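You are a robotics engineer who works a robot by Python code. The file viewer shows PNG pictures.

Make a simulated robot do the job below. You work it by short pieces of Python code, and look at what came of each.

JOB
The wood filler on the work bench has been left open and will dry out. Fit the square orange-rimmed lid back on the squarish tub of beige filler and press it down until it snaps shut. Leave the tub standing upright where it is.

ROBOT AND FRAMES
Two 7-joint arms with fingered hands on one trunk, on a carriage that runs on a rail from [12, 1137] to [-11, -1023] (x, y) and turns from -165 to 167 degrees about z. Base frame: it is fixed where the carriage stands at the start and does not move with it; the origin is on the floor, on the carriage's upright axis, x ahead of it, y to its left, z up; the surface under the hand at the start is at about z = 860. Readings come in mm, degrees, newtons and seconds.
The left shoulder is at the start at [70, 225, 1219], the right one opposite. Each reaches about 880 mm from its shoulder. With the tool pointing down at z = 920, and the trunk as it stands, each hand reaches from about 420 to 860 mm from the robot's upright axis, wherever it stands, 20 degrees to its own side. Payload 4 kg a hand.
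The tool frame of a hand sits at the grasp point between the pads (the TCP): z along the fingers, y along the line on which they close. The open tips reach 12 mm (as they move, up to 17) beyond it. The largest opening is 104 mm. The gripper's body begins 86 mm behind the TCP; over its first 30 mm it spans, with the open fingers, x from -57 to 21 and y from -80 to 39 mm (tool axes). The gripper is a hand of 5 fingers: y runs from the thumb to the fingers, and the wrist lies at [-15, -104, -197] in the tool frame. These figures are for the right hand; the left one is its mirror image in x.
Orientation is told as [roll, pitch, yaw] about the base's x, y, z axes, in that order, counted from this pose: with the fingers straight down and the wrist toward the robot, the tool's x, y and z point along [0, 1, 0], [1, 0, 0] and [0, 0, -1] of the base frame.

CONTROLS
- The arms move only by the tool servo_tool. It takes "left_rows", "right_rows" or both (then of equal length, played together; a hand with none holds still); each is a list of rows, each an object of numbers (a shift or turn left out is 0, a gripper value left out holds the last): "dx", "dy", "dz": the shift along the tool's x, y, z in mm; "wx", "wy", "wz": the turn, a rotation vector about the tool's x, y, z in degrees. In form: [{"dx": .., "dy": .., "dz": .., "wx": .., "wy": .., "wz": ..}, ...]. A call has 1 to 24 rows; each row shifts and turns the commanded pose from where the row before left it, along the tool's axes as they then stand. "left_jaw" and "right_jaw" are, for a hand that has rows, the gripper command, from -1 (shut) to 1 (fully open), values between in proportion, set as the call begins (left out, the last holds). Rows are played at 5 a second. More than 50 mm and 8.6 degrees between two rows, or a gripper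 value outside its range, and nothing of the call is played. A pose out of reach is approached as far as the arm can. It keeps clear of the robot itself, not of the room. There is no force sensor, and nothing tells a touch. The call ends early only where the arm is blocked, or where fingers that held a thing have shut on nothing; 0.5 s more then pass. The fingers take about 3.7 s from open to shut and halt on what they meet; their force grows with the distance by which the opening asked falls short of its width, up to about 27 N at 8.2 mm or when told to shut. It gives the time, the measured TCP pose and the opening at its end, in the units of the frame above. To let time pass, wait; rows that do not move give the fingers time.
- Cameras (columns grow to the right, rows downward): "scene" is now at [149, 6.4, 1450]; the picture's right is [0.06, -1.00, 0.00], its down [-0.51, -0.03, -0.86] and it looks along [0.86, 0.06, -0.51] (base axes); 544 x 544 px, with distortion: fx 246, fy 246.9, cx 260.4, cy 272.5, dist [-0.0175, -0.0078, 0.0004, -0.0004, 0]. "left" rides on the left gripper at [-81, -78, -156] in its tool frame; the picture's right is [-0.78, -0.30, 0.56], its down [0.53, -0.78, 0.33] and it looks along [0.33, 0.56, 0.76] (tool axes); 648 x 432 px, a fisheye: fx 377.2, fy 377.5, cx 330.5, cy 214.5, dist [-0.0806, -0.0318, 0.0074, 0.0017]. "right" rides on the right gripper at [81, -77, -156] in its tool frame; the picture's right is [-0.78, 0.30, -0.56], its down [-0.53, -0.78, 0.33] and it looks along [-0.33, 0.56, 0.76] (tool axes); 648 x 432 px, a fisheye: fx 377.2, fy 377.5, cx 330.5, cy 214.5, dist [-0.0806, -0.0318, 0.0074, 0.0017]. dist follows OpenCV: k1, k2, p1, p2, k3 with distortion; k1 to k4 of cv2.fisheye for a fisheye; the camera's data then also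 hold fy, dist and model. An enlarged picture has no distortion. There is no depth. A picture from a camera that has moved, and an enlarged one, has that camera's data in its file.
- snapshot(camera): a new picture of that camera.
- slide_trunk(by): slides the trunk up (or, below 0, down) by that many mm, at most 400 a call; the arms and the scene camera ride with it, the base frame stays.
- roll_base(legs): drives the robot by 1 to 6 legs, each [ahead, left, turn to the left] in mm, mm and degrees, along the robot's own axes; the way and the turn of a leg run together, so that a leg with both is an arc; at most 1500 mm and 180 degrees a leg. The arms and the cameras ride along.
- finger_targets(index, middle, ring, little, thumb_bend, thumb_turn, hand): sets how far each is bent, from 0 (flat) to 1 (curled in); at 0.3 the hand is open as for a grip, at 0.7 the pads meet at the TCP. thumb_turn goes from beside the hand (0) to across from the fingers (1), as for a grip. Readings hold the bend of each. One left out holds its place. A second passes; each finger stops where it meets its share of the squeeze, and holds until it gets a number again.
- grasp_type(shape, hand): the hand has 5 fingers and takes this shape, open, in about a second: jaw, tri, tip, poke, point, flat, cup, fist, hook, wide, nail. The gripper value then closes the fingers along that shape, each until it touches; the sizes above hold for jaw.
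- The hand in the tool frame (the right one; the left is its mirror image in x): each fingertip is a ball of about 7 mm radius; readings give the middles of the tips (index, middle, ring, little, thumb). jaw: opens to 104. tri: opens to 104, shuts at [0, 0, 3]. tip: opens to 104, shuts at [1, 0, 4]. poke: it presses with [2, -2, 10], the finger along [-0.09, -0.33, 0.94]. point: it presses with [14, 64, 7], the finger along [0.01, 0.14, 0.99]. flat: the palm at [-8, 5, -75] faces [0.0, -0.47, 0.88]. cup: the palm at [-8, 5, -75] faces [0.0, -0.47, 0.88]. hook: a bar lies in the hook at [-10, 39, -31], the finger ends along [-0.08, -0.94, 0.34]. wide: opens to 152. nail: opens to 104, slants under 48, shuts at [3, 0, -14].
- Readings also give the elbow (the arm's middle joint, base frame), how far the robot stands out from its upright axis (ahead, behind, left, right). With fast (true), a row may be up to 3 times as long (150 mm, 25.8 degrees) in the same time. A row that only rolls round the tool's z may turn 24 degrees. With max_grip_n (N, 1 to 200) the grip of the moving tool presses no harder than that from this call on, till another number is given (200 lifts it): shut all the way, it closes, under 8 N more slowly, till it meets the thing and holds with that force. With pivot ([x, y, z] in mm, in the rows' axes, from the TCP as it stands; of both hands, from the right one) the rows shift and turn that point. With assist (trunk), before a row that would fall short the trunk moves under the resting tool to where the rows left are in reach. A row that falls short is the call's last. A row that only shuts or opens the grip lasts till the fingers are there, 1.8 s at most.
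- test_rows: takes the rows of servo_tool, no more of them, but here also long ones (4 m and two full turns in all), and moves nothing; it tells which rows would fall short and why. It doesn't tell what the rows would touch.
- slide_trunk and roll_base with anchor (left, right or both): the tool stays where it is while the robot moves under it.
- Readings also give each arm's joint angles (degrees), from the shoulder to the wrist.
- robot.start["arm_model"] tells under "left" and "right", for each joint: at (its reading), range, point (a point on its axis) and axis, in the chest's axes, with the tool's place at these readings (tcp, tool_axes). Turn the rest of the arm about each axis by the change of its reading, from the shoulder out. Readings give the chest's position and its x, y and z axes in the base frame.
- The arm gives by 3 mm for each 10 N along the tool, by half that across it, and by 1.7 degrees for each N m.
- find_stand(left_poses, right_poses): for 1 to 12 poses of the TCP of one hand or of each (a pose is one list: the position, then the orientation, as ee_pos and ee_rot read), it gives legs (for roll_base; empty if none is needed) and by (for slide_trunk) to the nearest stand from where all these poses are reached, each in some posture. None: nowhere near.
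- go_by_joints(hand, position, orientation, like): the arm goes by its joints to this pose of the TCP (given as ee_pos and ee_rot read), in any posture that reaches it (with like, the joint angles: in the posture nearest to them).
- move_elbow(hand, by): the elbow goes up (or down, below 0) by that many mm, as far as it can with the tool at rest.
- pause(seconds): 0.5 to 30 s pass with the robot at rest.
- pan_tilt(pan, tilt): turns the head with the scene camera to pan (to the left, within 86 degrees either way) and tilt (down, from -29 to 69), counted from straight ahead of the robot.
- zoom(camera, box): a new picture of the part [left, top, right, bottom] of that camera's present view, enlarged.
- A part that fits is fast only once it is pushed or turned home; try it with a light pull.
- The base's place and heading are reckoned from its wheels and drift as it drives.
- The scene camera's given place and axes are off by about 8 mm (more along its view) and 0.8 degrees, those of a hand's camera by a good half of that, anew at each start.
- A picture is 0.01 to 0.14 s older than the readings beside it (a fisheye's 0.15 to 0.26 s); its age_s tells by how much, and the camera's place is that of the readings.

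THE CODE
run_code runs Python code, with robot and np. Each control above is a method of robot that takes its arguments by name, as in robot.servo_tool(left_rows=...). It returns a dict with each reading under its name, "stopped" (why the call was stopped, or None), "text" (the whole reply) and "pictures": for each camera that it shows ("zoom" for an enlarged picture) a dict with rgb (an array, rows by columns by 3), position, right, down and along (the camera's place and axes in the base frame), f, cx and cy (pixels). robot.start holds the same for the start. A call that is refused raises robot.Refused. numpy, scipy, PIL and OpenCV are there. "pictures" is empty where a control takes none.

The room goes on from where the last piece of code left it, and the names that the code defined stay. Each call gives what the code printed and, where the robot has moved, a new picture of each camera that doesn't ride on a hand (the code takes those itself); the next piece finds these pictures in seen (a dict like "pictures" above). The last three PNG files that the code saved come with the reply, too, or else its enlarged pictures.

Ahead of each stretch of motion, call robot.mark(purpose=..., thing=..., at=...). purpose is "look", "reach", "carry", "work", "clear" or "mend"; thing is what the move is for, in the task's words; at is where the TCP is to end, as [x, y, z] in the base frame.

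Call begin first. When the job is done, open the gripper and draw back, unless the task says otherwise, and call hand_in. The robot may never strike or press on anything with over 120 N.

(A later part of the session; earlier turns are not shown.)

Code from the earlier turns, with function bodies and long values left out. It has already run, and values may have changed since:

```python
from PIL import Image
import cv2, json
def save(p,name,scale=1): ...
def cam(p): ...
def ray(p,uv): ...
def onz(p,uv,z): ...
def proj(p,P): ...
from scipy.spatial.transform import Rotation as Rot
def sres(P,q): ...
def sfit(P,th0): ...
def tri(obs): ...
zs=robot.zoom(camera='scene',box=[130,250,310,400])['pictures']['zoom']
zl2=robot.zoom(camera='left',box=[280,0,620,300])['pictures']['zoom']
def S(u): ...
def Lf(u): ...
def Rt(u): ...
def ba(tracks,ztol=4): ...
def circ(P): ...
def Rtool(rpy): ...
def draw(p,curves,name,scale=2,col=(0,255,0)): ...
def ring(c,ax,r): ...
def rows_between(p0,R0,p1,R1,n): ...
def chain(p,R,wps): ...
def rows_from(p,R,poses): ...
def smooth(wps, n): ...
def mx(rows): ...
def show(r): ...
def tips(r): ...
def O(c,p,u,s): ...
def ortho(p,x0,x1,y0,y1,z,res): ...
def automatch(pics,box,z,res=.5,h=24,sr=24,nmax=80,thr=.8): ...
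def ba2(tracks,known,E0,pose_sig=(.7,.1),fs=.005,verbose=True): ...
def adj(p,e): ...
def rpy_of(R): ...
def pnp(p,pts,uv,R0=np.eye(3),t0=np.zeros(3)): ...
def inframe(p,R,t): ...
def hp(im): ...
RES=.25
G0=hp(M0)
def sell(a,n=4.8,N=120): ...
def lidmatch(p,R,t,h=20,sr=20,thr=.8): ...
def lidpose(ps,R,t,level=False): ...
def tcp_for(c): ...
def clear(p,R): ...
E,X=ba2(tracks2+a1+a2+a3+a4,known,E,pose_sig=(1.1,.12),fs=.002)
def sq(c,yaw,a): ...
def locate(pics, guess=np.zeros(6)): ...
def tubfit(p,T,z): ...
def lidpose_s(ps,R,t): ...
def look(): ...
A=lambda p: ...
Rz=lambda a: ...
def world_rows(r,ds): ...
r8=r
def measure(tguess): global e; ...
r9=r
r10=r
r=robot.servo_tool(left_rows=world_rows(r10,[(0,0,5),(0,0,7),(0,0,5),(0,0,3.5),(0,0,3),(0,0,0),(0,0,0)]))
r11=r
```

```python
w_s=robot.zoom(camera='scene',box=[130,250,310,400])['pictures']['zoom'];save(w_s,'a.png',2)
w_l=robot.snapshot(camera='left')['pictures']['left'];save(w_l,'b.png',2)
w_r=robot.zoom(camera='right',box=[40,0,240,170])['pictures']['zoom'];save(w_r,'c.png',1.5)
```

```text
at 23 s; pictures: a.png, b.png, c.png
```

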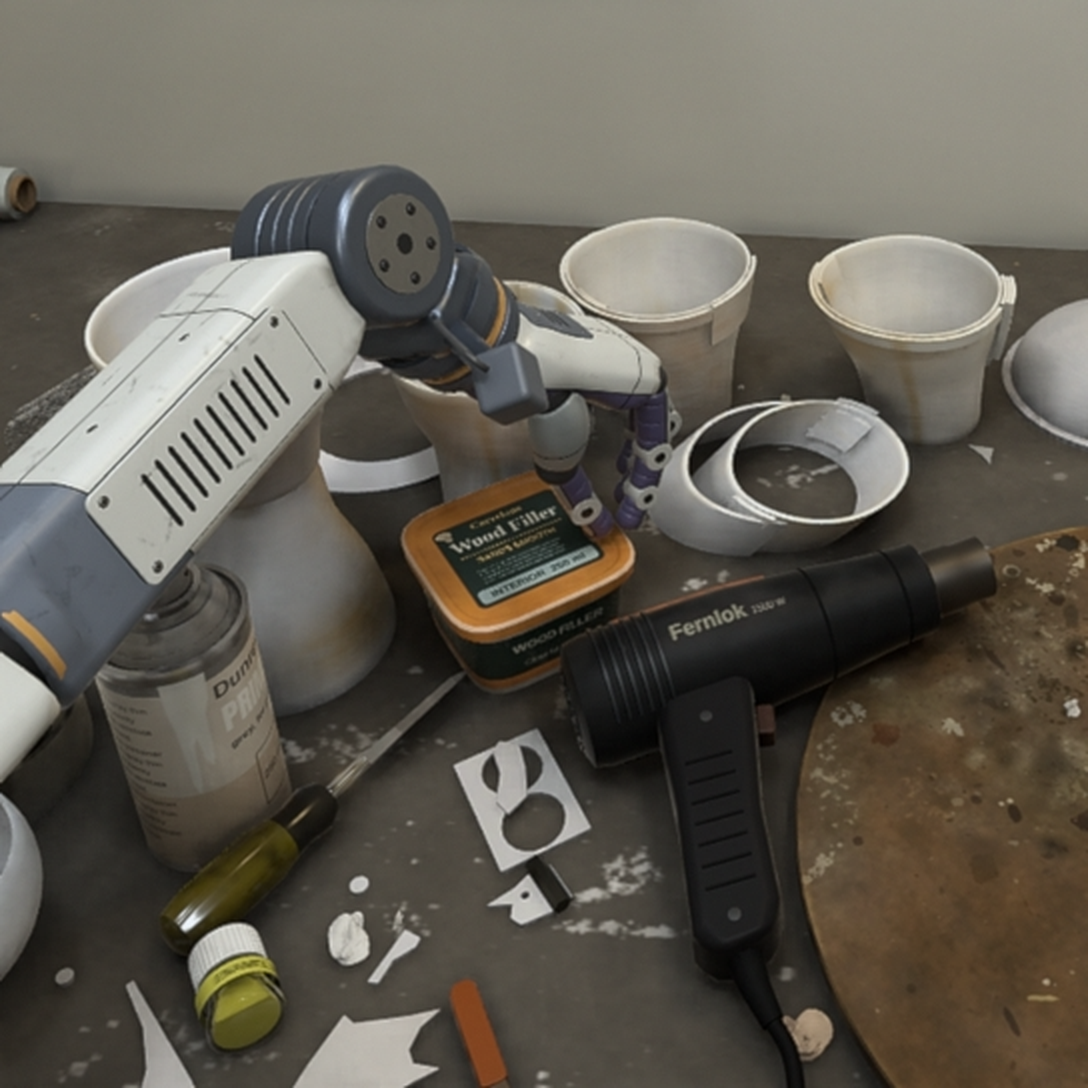

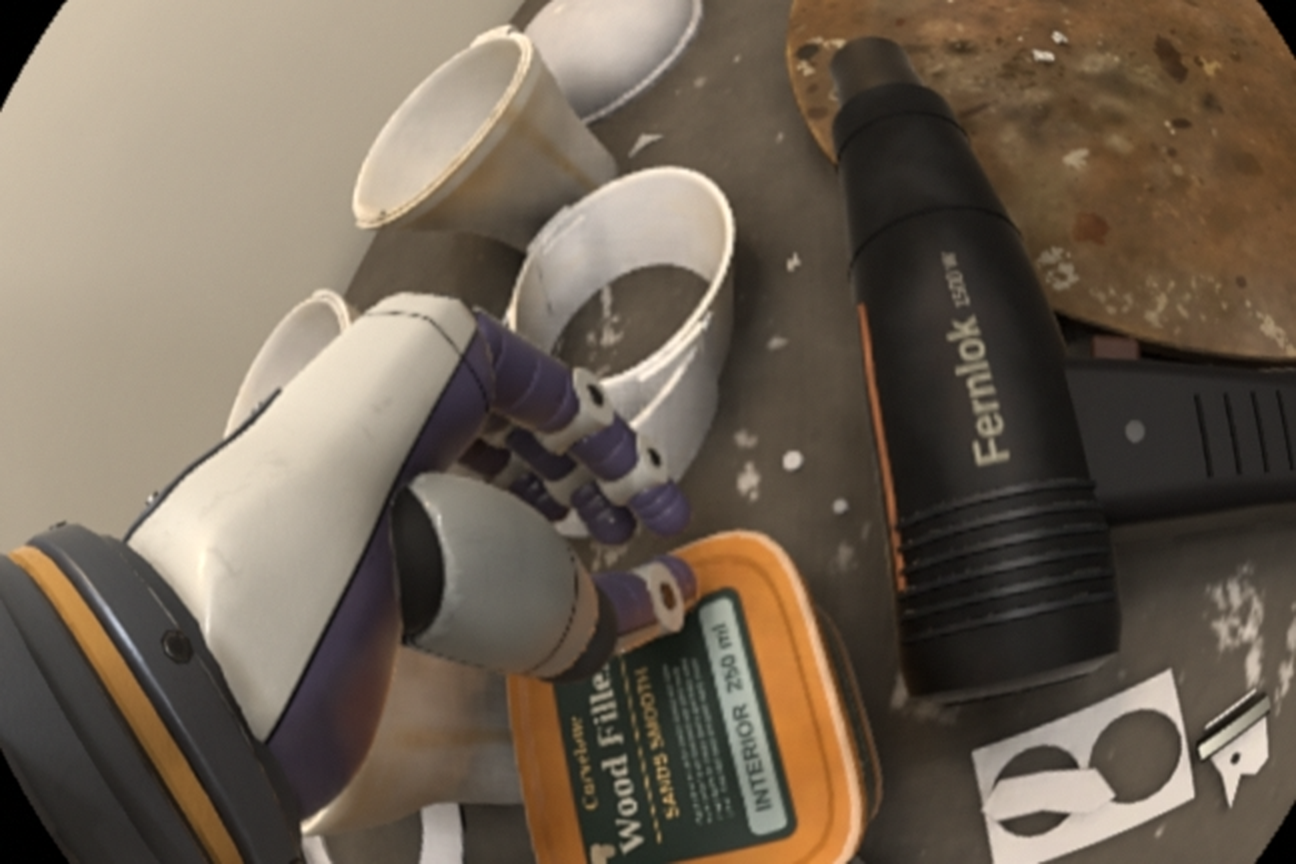

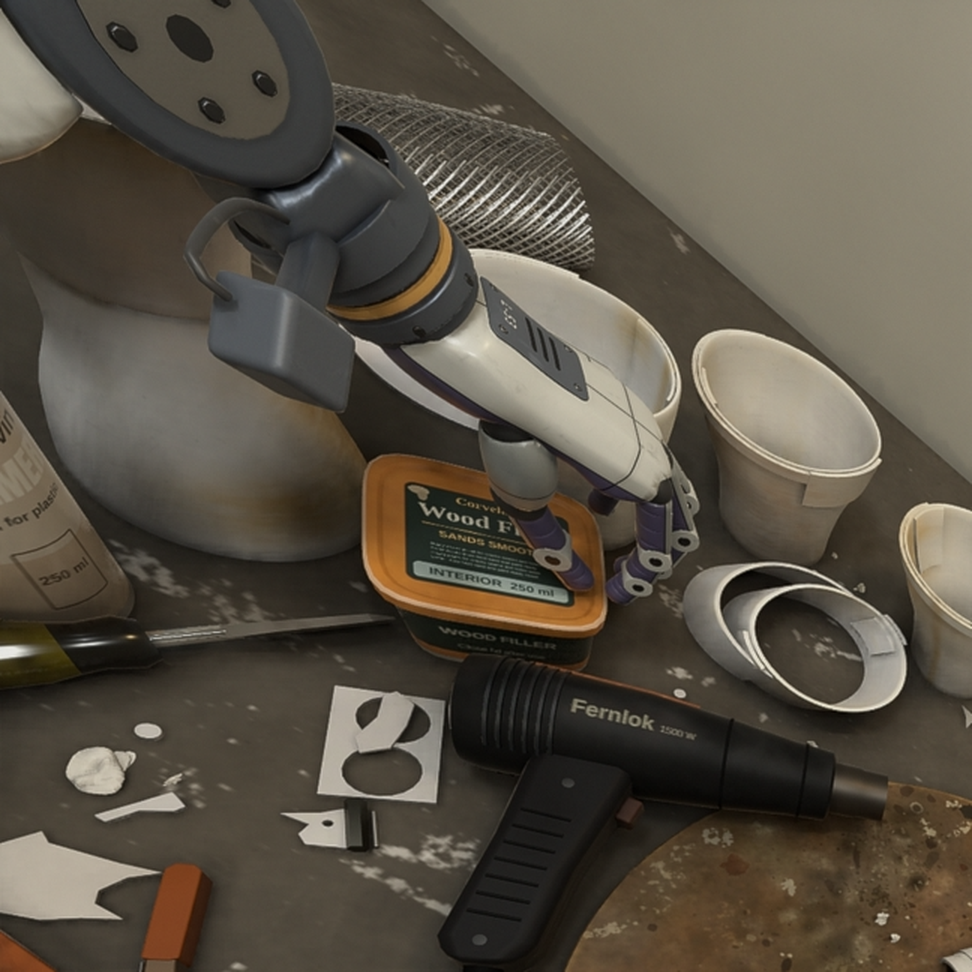

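```python
vs=robot.zoom(camera='scene',box=[180,290,260,370])['pictures']['zoom'];vr=robot.zoom(camera='right',box=[50,30,150,130])['pictures']['zoom']
c0=onz(adj(w_s,E['s']),[(515/2,552/2)],921)[0];print(c0)
Rb,tb=lidpose_s([adj(vs,E['s']),adj(vr,E['r'])],Rz(37),c0);Rb,tb=lidpose_s([adj(vs,E['s']),adj(vr,E['r'])],Rb,tb)
lidpose([adj(vs,E['s'])],Rb,tb);lidpose([adj(vr,E['r'])],Rb,tb)
ws2=robot.zoom(camera='scene',box=[140,335,230,415])['pictures']['zoom'];save(ws2,'a.png',2)
def grid(im,box,res,step=50):
    im=im.copy()
    for x in range(int(np.ceil(box[0]/step))*step,box[1],step):
        v=int((box[1]-x)/res);cv2.line(im,(0,v),(im.shape[1],v),(0,255,255),1);cv2.putText(im,str(x),(2,v-2),0,.45,(255,255,0),1)
    for y in range(int(np.ceil(box[2]/step))*step,box[3],step):
        u=int((box[3]-y)/res);cv2.line(im,(u,0),(u,im.shape[0]),(0,255,255),1);cv2.putText(im,str(y),(u+2,12),0,.45,(255,255,0),1)
    return im
box=(460,760,110,340)
Image.fromarray(np.hstack([grid(ortho(adj(p,E['s']),*box,878,.35)[0],box,.35) for p in (zs,w_s)])).save('b.png')
wr2=robot.zoom(camera='right',box=[0,80,90,200])['pictures']['zoom']
Image.fromarray(np.hstack([grid(ortho(adj(p,E[c]),*box,878,.35)[0],box,.35) for c,p in (('l',zl2),('r',wr2))])).save('c.png')
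```

```text
[717.83 184.02 921.  ]
joint [65, 49] 0.03 [726.36 185.47 918.93] [ 0.31 -0.12 38.19] half width 52.11511527073555
joint [65, 50] 0.03 [726.31 185.46 918.97] [ 0.26 -0.17 38.2 ] half width 52.07094760244673
n [65] res 0.014 t [728.14 186.04 917.33] rpy [ 0.24 -0.12 38.16]
n [49] res 0.007 t [727.39 186.4  917.29] rpy [ 0.46 -0.03 38.2 ]
at 23 s; pictures: a.png, b.png, c.png
```

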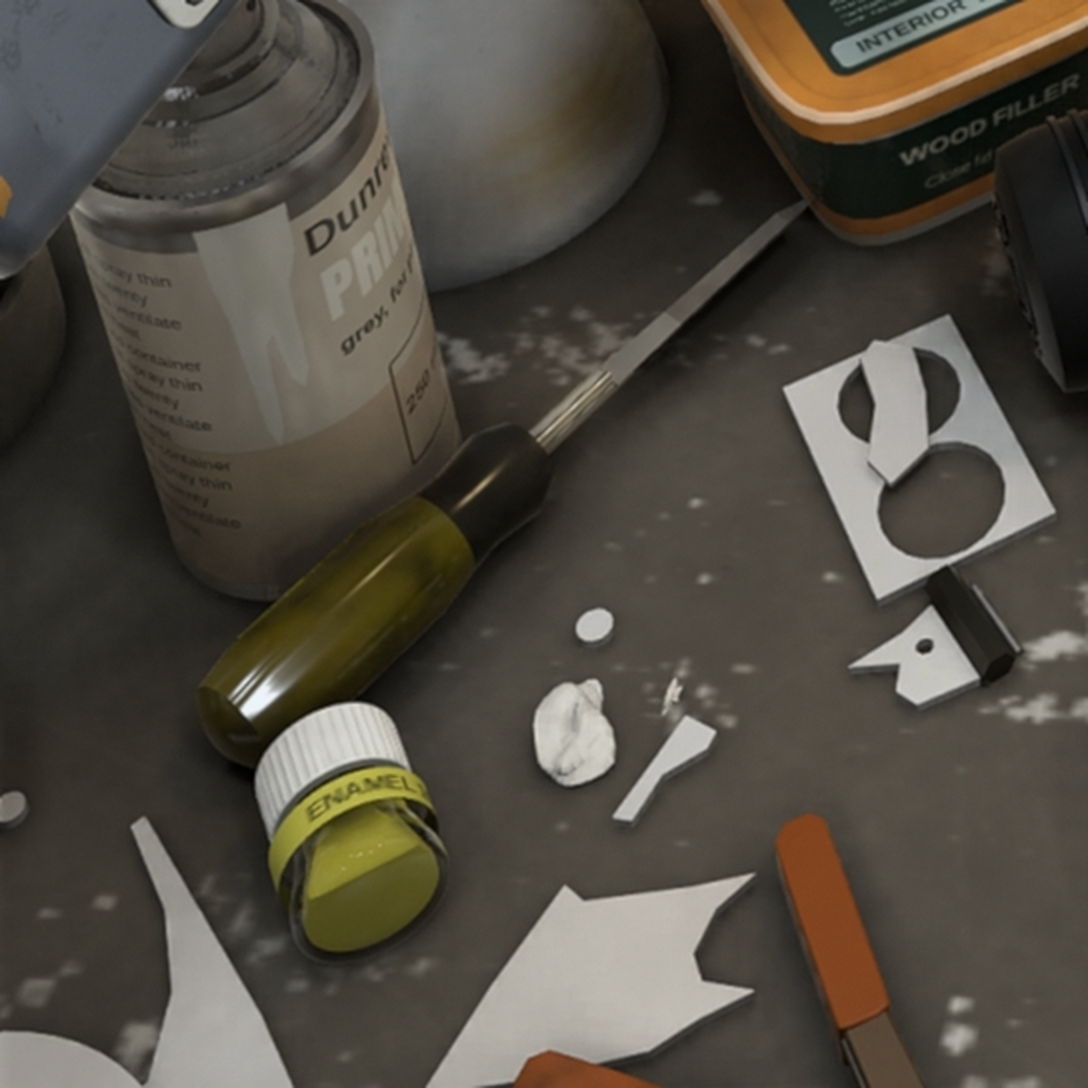

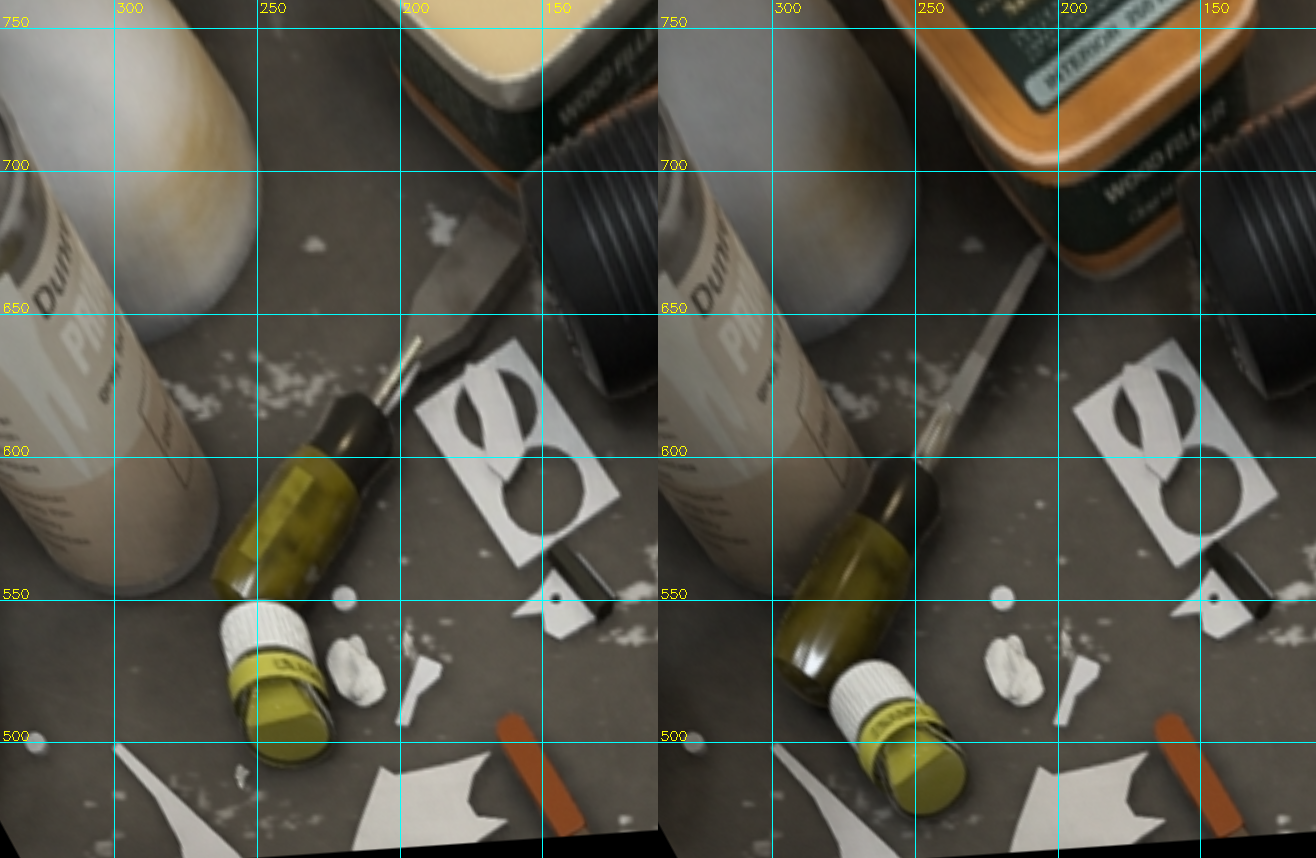

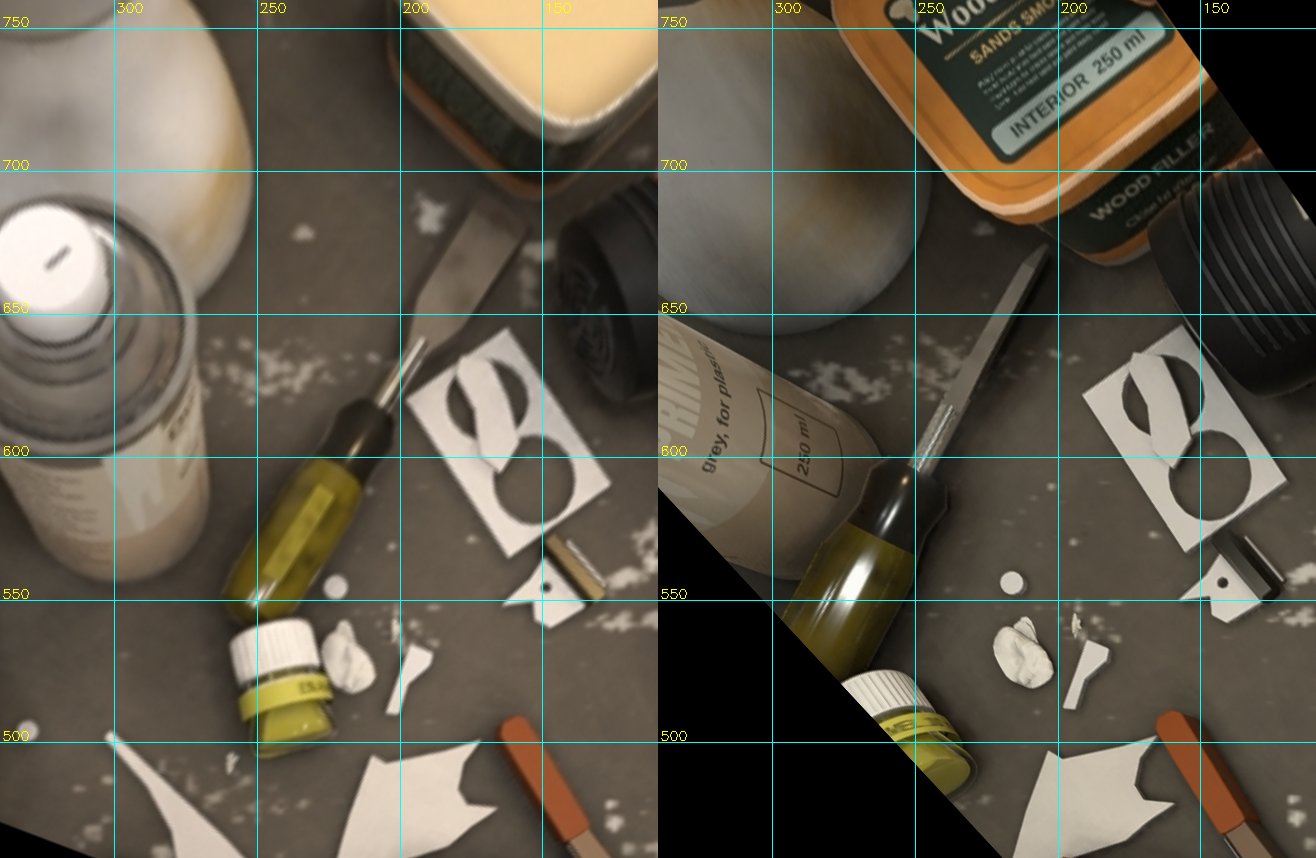

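```python
robot.mark(purpose='mend',thing='tub of beige filler',at=[705,130,1005])
r=robot.servo_tool(left_rows=smooth([(r11['left_ee_pos'],r11['left_ee_rot']),((738,133,970),(-1,-1,-42)),((705,130,1005),(0,0,-5))],9));show(r)
r=robot.grasp_type(shape='point',hand='left');show(r);r12=r
w_s=robot.zoom(camera='scene',box=[130,250,310,400])['pictures']['zoom'];save(w_s,'a.png',2)
w_l=robot.snapshot(camera='left')['pictures']['left'];save(w_l,'c.png',2)
Image.fromarray(np.hstack([grid(ortho(adj(p,E['s']),*box,878,.35)[0],box,.35) for p in (zs,w_s)])).save('b.png')
```

```text
Traceback (most recent call last):
  File "code32", line 2, in <module>
    r=robot.servo_tool(left_rows=smooth([(r11['left_ee_pos'],r11['left_ee_rot']),((738,133,970),(-1,-1,-42)),((705,130,1005),(0,0,-5))],9));show(r)
Refused: row 7 steps farther than a row can; nothing moved
at 23 s; pictures: scene
```

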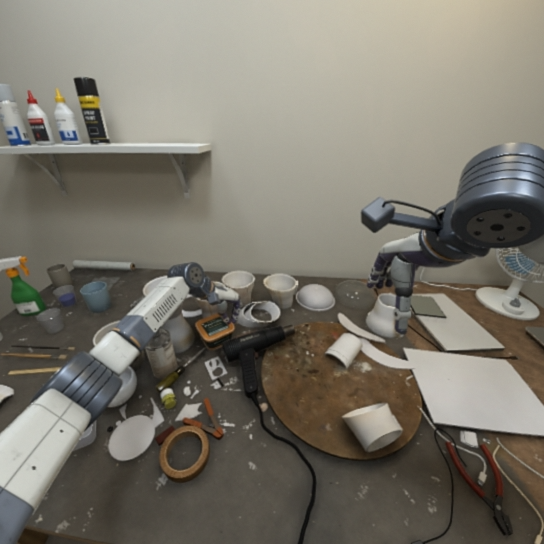

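```python
def path(wps,n=4,step=45):
    while True:
        rows=smooth(wps,n);a,b=mx(rows)
        if a<=step and b<=8.4: return rows
        n+=1
r=robot.servo_tool(left_rows=path([(r11['left_ee_pos'],r11['left_ee_rot']),((738,133,970),(-1,-1,-42)),((705,130,1005),(0,0,-5))],9));show(r)
r=robot.grasp_type(shape='point',hand='left');show(r);r12=r
w_s=robot.zoom(camera='scene',box=[130,250,310,400])['pictures']['zoom'];save(w_s,'a.png',2)
w_l=robot.snapshot(camera='left')['pictures']['left'];save(w_l,'c.png',2)
Image.fromarray(np.hstack([grid(ortho(adj(p,E['s']),*box,878,.35)[0],box,.35) for p in (zs,w_s)])).save('b.png')
```

```text
stopped None
clock 25.6
left_ee_pos [703.3, 132.3, 1006.0]
left_ee_rot [0.1, 0.1, -5.0]
left_grip_width 0.0
left_shape wide
left_bend [0.7, 0.7, 0.71, 0.71, 0.71, 1.0]
left_fingertips [[-5.4, 4.3, 4.0], [10.7, 5.7, 2.9], [27.1, 2.3, -0.1], [43.2, 4.4, -11.3], [1.6, -5.0, 1.7]]
left_joint angles [63.2, 21.4, -46.8, 78.5, 35.7, -82.5, 32.2]
left_elbow [360.1, 334.6, 1086.2]
left joints allow a turn about the tool's z of [90.0, -100.0]
chest position [0.6, -0.5, 1219.4]
stopped None
clock 27.2
left_ee_pos [703.1, 132.3, 1006.1]
left_ee_rot [0.1, 0.1, -5.0]
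left_grip_width 0.0
left_shape point
left_bend [0.26, 0.96, 0.97, 0.96, 0.96, 0.58]
left_fingertips [[-14.4, 67.1, -2.1], [10.6, -7.6, -51.7], [24.5, -9.9, -57.8], [36.3, -9.9, -60.7], [-17.9, 33.0, -28.1]]
left_joint angles [63.2, 21.4, -46.8, 78.5, 35.7, -82.5, 32.2]
left_elbow [364.1, 335.1, 1085.6]
chest position [0.5, -0.4, 1219.4]
at 27 s; pictures: scene, a.png, c.png, b.png
```

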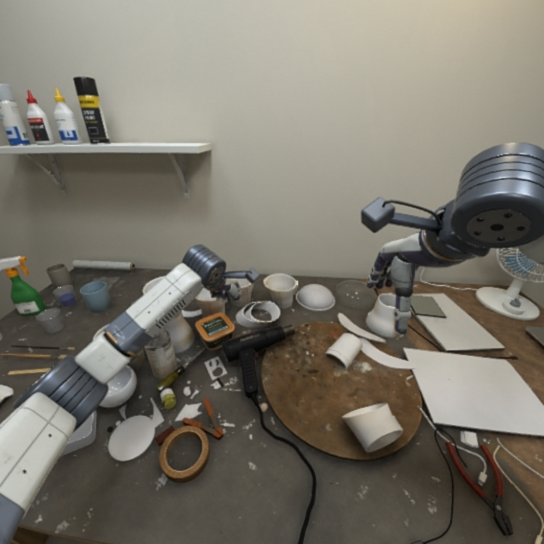

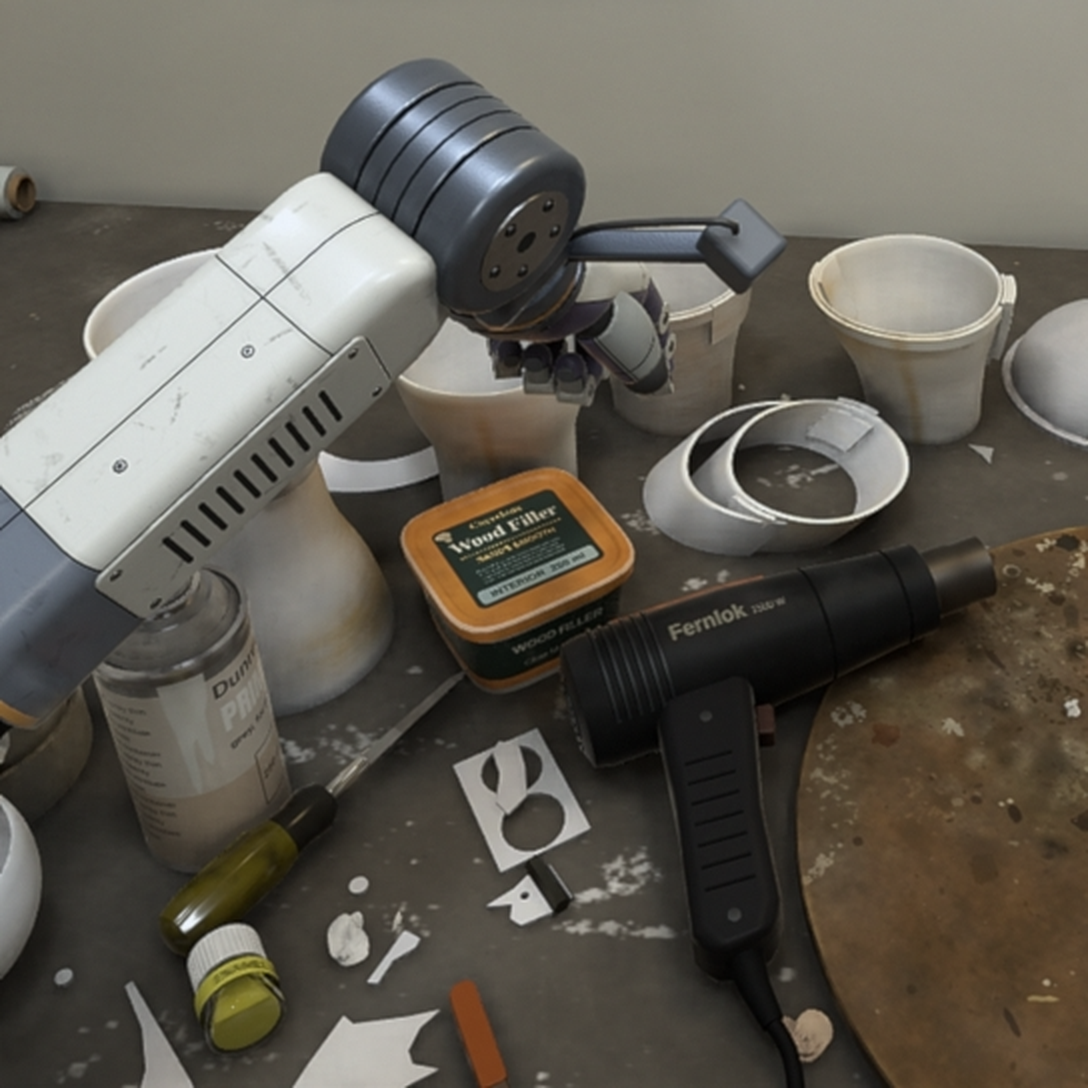

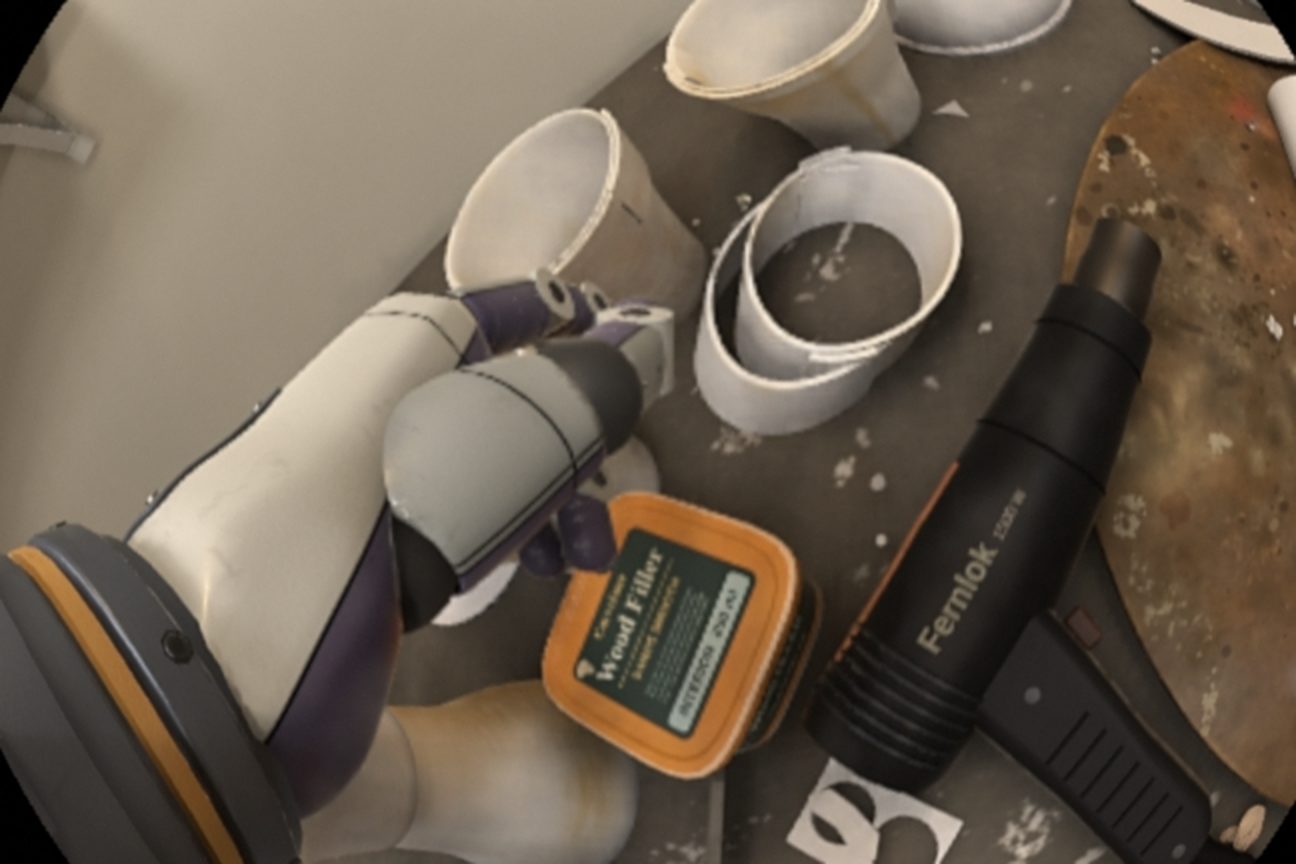

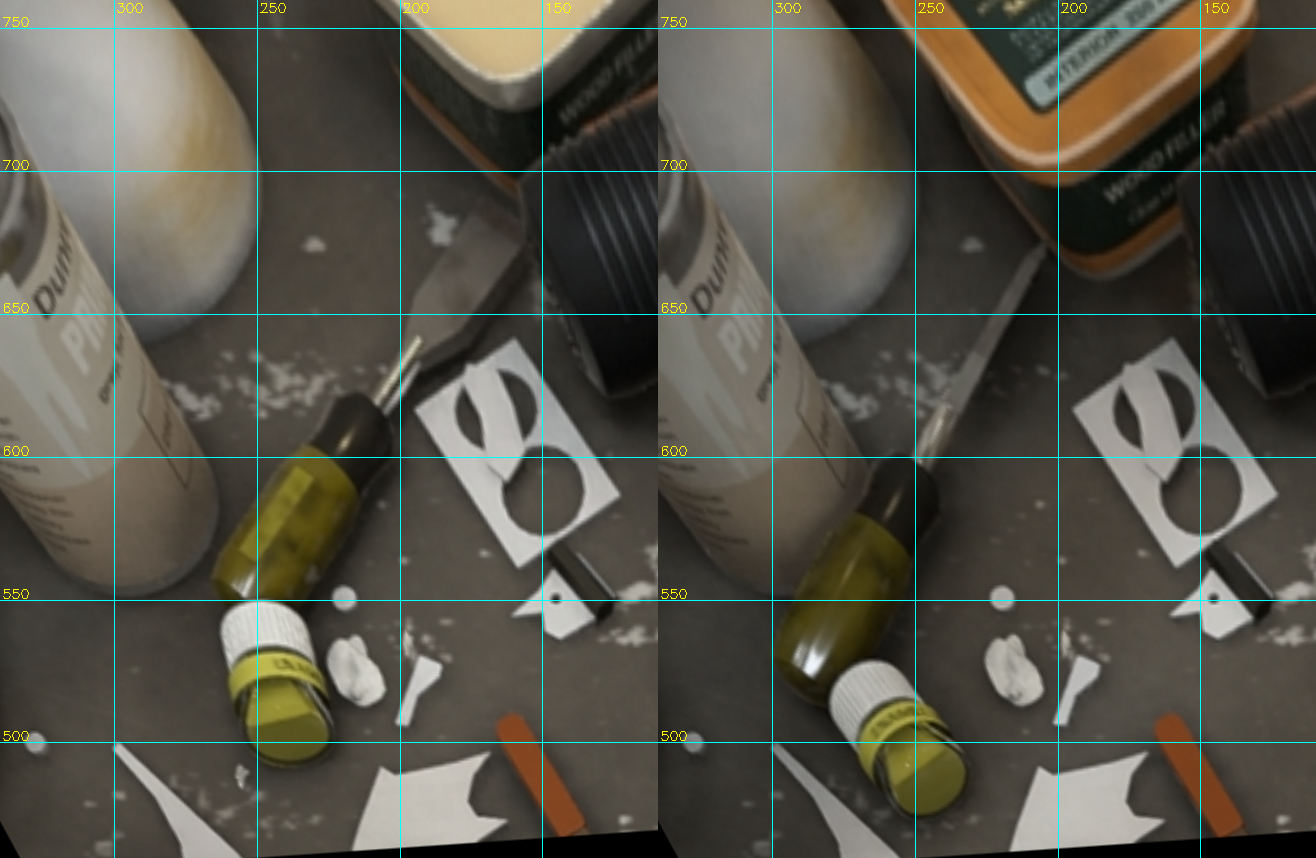

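```python
IDX=np.array([-14.3,66.2,-1.3])
def Rh_(yaw,pitch,roll): return Rtool((0,0,yaw))@Rot.from_euler('y',roll,degrees=True).as_matrix()@Rot.from_euler('x',pitch,degrees=True).as_matrix()
def fpose(f,R): return (np.array(f,float)-R@IDX,rpy_of(R))
def cur(r): return (np.array(r['left_ee_pos']),np.array(r['left_ee_rot']))
Rq=Rh_(65,12,10)
over=fpose((681.7,233.8,950),Rq);print(over)
rows=path([cur(r12),fpose((705,195,1005),Rh_(42,8,7)),fpose((683,231,978),Rq),over],10);print(len(rows))
t=robot.test_rows(left_rows=rows)['text'];print(t)
if t.startswith('every'):
    robot.mark(purpose='mend',thing='tub of beige filler',at=[float(x) for x in over[0]])
    r=robot.servo_tool(left_rows=rows+[{}]);show(r);r13=r;print(tips(r))
    p=robot.zoom(camera='scene',box=[130,250,310,400])['pictures']['zoom'];draw(adj(p,E['s']),[[tips(r)[0]]],'a.png',2)
    save(robot.snapshot(camera='left')['pictures']['left'],'b.png',2)
    save(robot.zoom(camera='right',box=[40,0,240,170])['pictures']['zoom'],'c.png',1.5)
```

```text
(array([643.42, 179.9 , 964.79]), array([10.22, 11.82, 67.11]))
18
every row is in reach
left fingertips at the last pose, as now bent (base frame): [[683.0, 234.0, 949.0], [645.0, 182.0, 1017.0], [633.0, 187.0, 1026.0], [623.0, 193.0, 1031.0], [680.0, 205.0, 980.0]]
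stopped None
clock 31.4
left_ee_pos [645.4, 179.7, 962.9]
left_ee_rot [10.3, 12.0, 67.0]
left_grip_width 0.0
left_shape point
left_bend [0.29, 1.0, 1.0, 1.0, 0.99, 0.87]
left_fingertips [[-14.7, 63.2, 0.2], [10.8, -7.1, -56.7], [25.5, -9.1, -62.6], [36.7, -10.3, -66.2], [-17.4, 31.2, -26.6]]
left_joint angles [79.3, 19.4, -77.4, 64.0, 55.1, -109.6, 101.3]
left_elbow [391.1, 319.6, 1163.0]
left joints allow a turn about the tool's z of [160.0, -40.0]
chest position [0.5, -0.4, 1218.9]
[[ 682.61  230.43  947.  ]
 [ 646.93  184.54 1020.83]
 [ 634.5   189.6  1029.5 ]
 [ 624.95  193.63 1035.17]
 [ 679.33  203.66  978.97]]
at 31 s; pictures: scene, a.png, b.png, c.png
```

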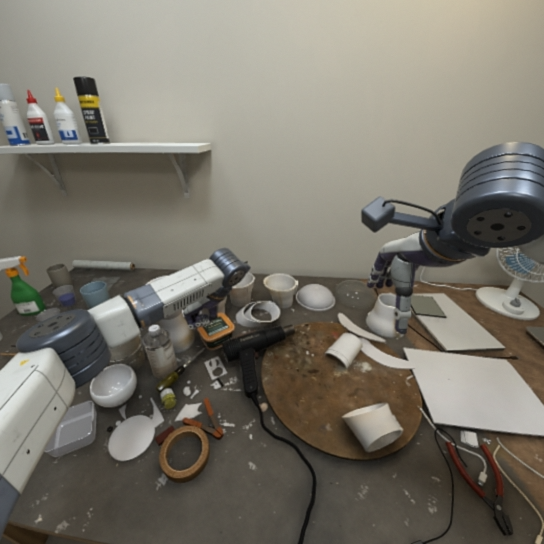

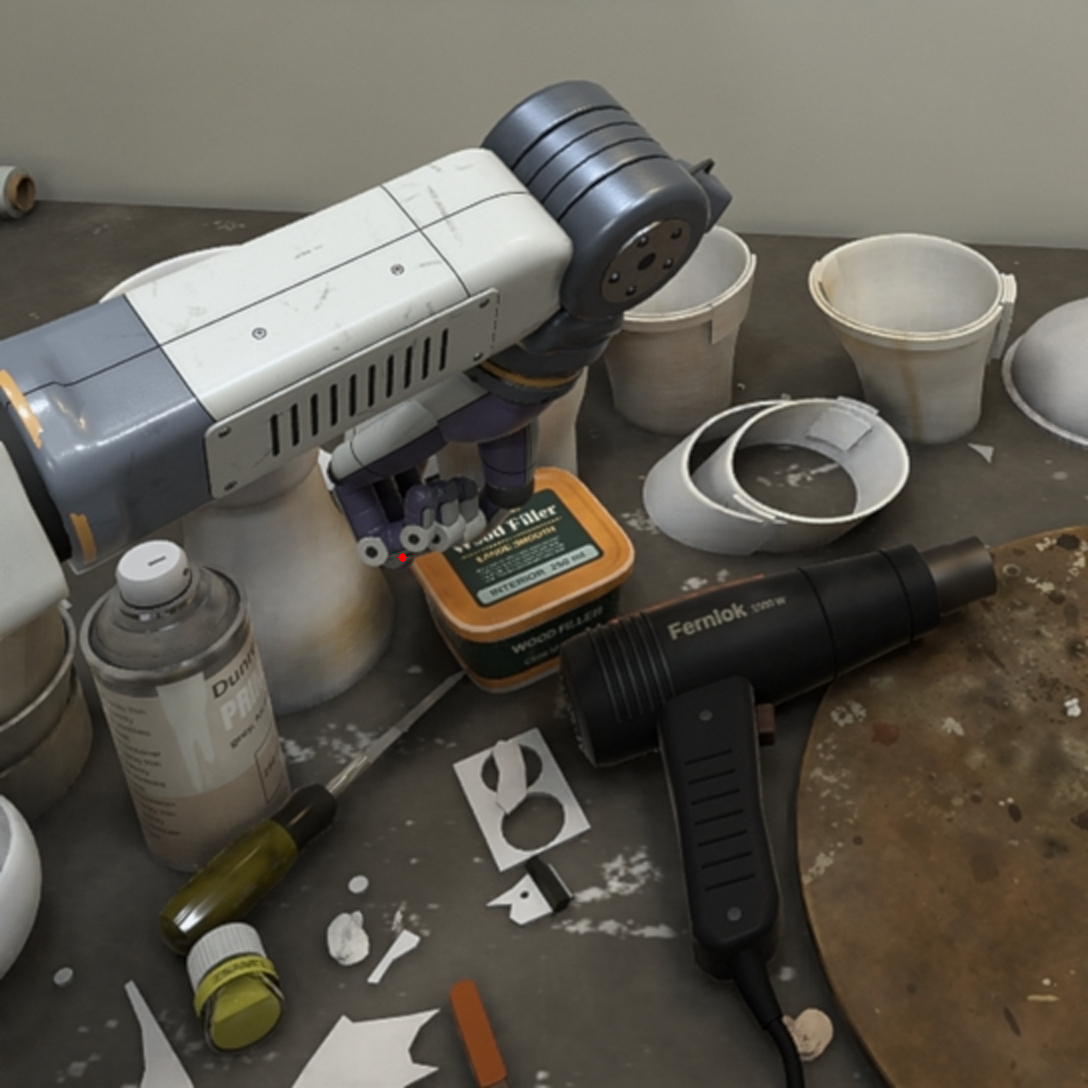

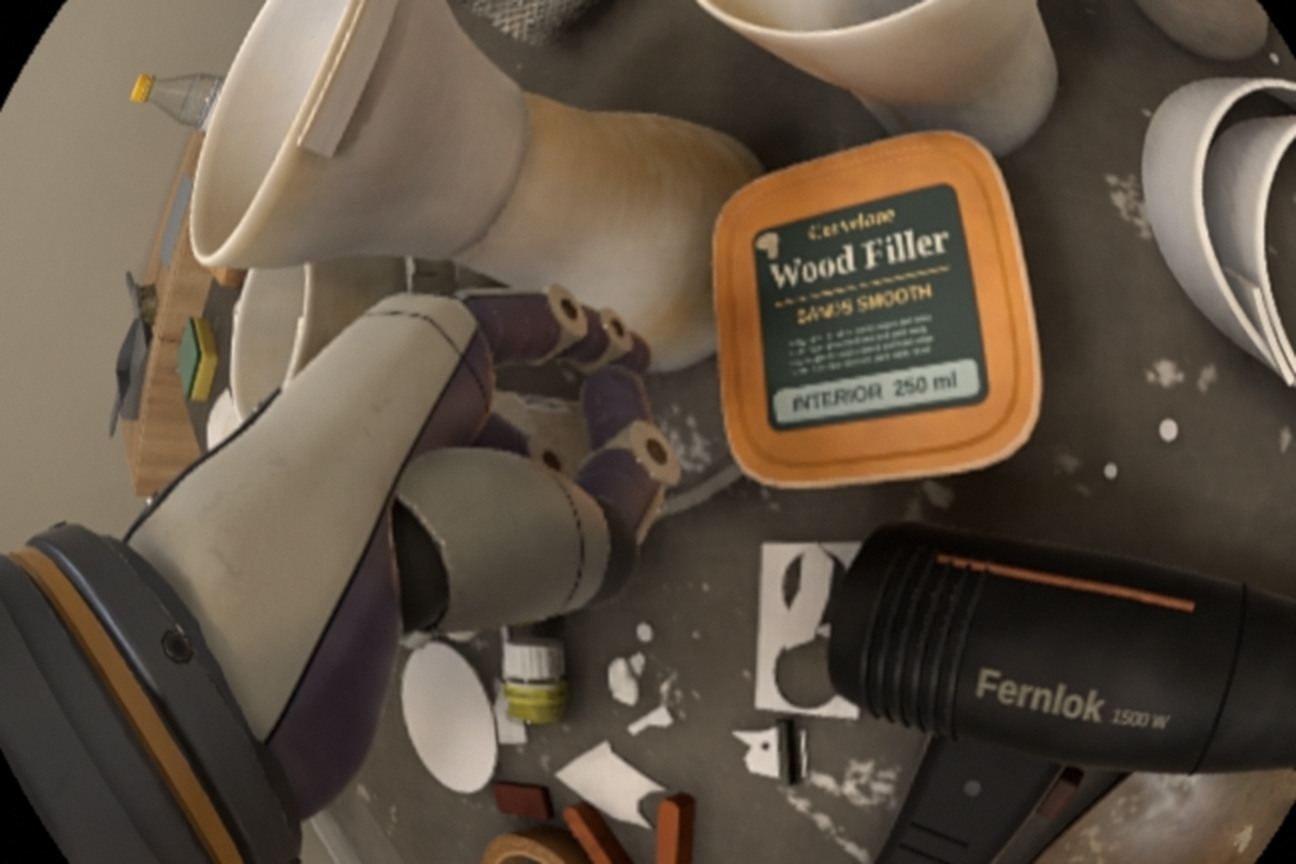

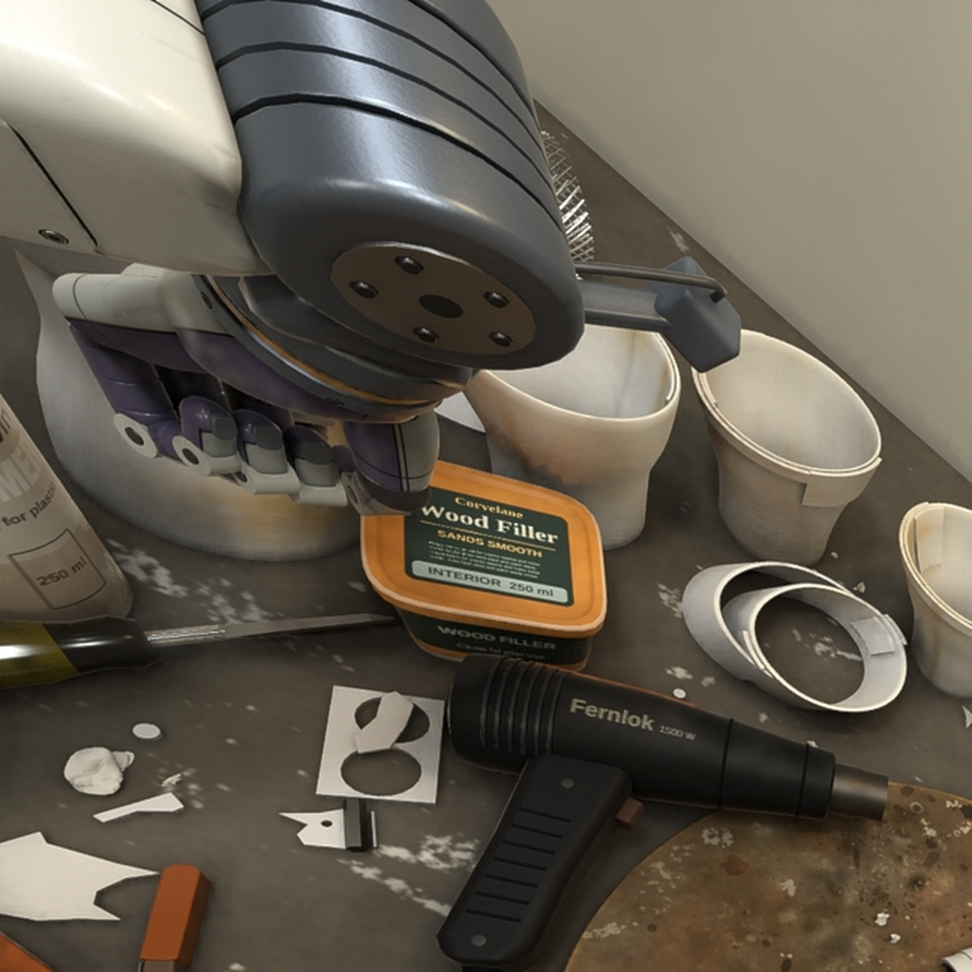

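```python
IDX=np.array([-14.5,63.3,0.2])
def fmove(r,pts,extra=2):
    # pts: (finger position, rows) in turn; orientation kept
    f=np.array(r['left_ee_pos'])+Rtool(r['left_ee_rot'])@IDX;ds=[]
    for q,n in pts: ds+=[(np.array(q,float)-f)/n]*n;f=np.array(q,float)
    return world_rows(r,ds)+[{}]*extra,[float(x) for x in f-Rtool(r['left_ee_rot'])@IDX]
rows,at=fmove(r13,[((679.5,235,932),2),((679.5,235,916),3),((697,205,916),8)])
robot.mark(purpose='mend',thing='tub of beige filler',at=at)
r=robot.servo_tool(left_rows=rows);print(r['stopped'],r['left_ee_pos'],r['left_joint angles']);r14=r;print(tips(r)[0])
def findlid(p,c,yaw):
    best=None
    for dy in range(-15,16,3):
        g=hp(ortho(inframe(p,Rz(yaw+dy),np.array(c,float)),-70,70,-70,70,0,RES)[0]);s=cv2.matchTemplate(g,G0[140:420,140:420],cv2.TM_CCOEFF_NORMED);j,i=np.unravel_index(s.argmax(),s.shape)
        if best is None or s[j,i]>best[0]: best=(s[j,i],Rz(yaw+dy),c+Rz(yaw+dy)@[-(j-140)*RES,-(i-140)*RES,0])
    return lidpose([p],best[1],best[2])
vs=robot.zoom(camera='scene',box=[180,285,270,375])['pictures']['zoom'];save(vs,'a.png',2)
vl=robot.zoom(camera='left',box=[260,30,520,290])['pictures']['zoom'];save(vl,'b.png',1.5)
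findlid(adj(vl,E['l']),[740,163,921],42);findlid(adj(vs,E['s']),[740,163,921],42);
```

```text
None [659.3, 154.2, 931.4] [77.5, 13.2, -77.9, 55.1, 52.6, -105.7, 100.1]
[695.53 204.22 916.88]
n [68] res 0.006 t [744.83 168.71 920.07] rpy [-0.43  0.29 45.7 ]
n [17] res 0.042 t [744.48 170.39 916.44] rpy [ 0.28 -0.23 45.98]
at 35 s; pictures: scene, a.png, b.png
```

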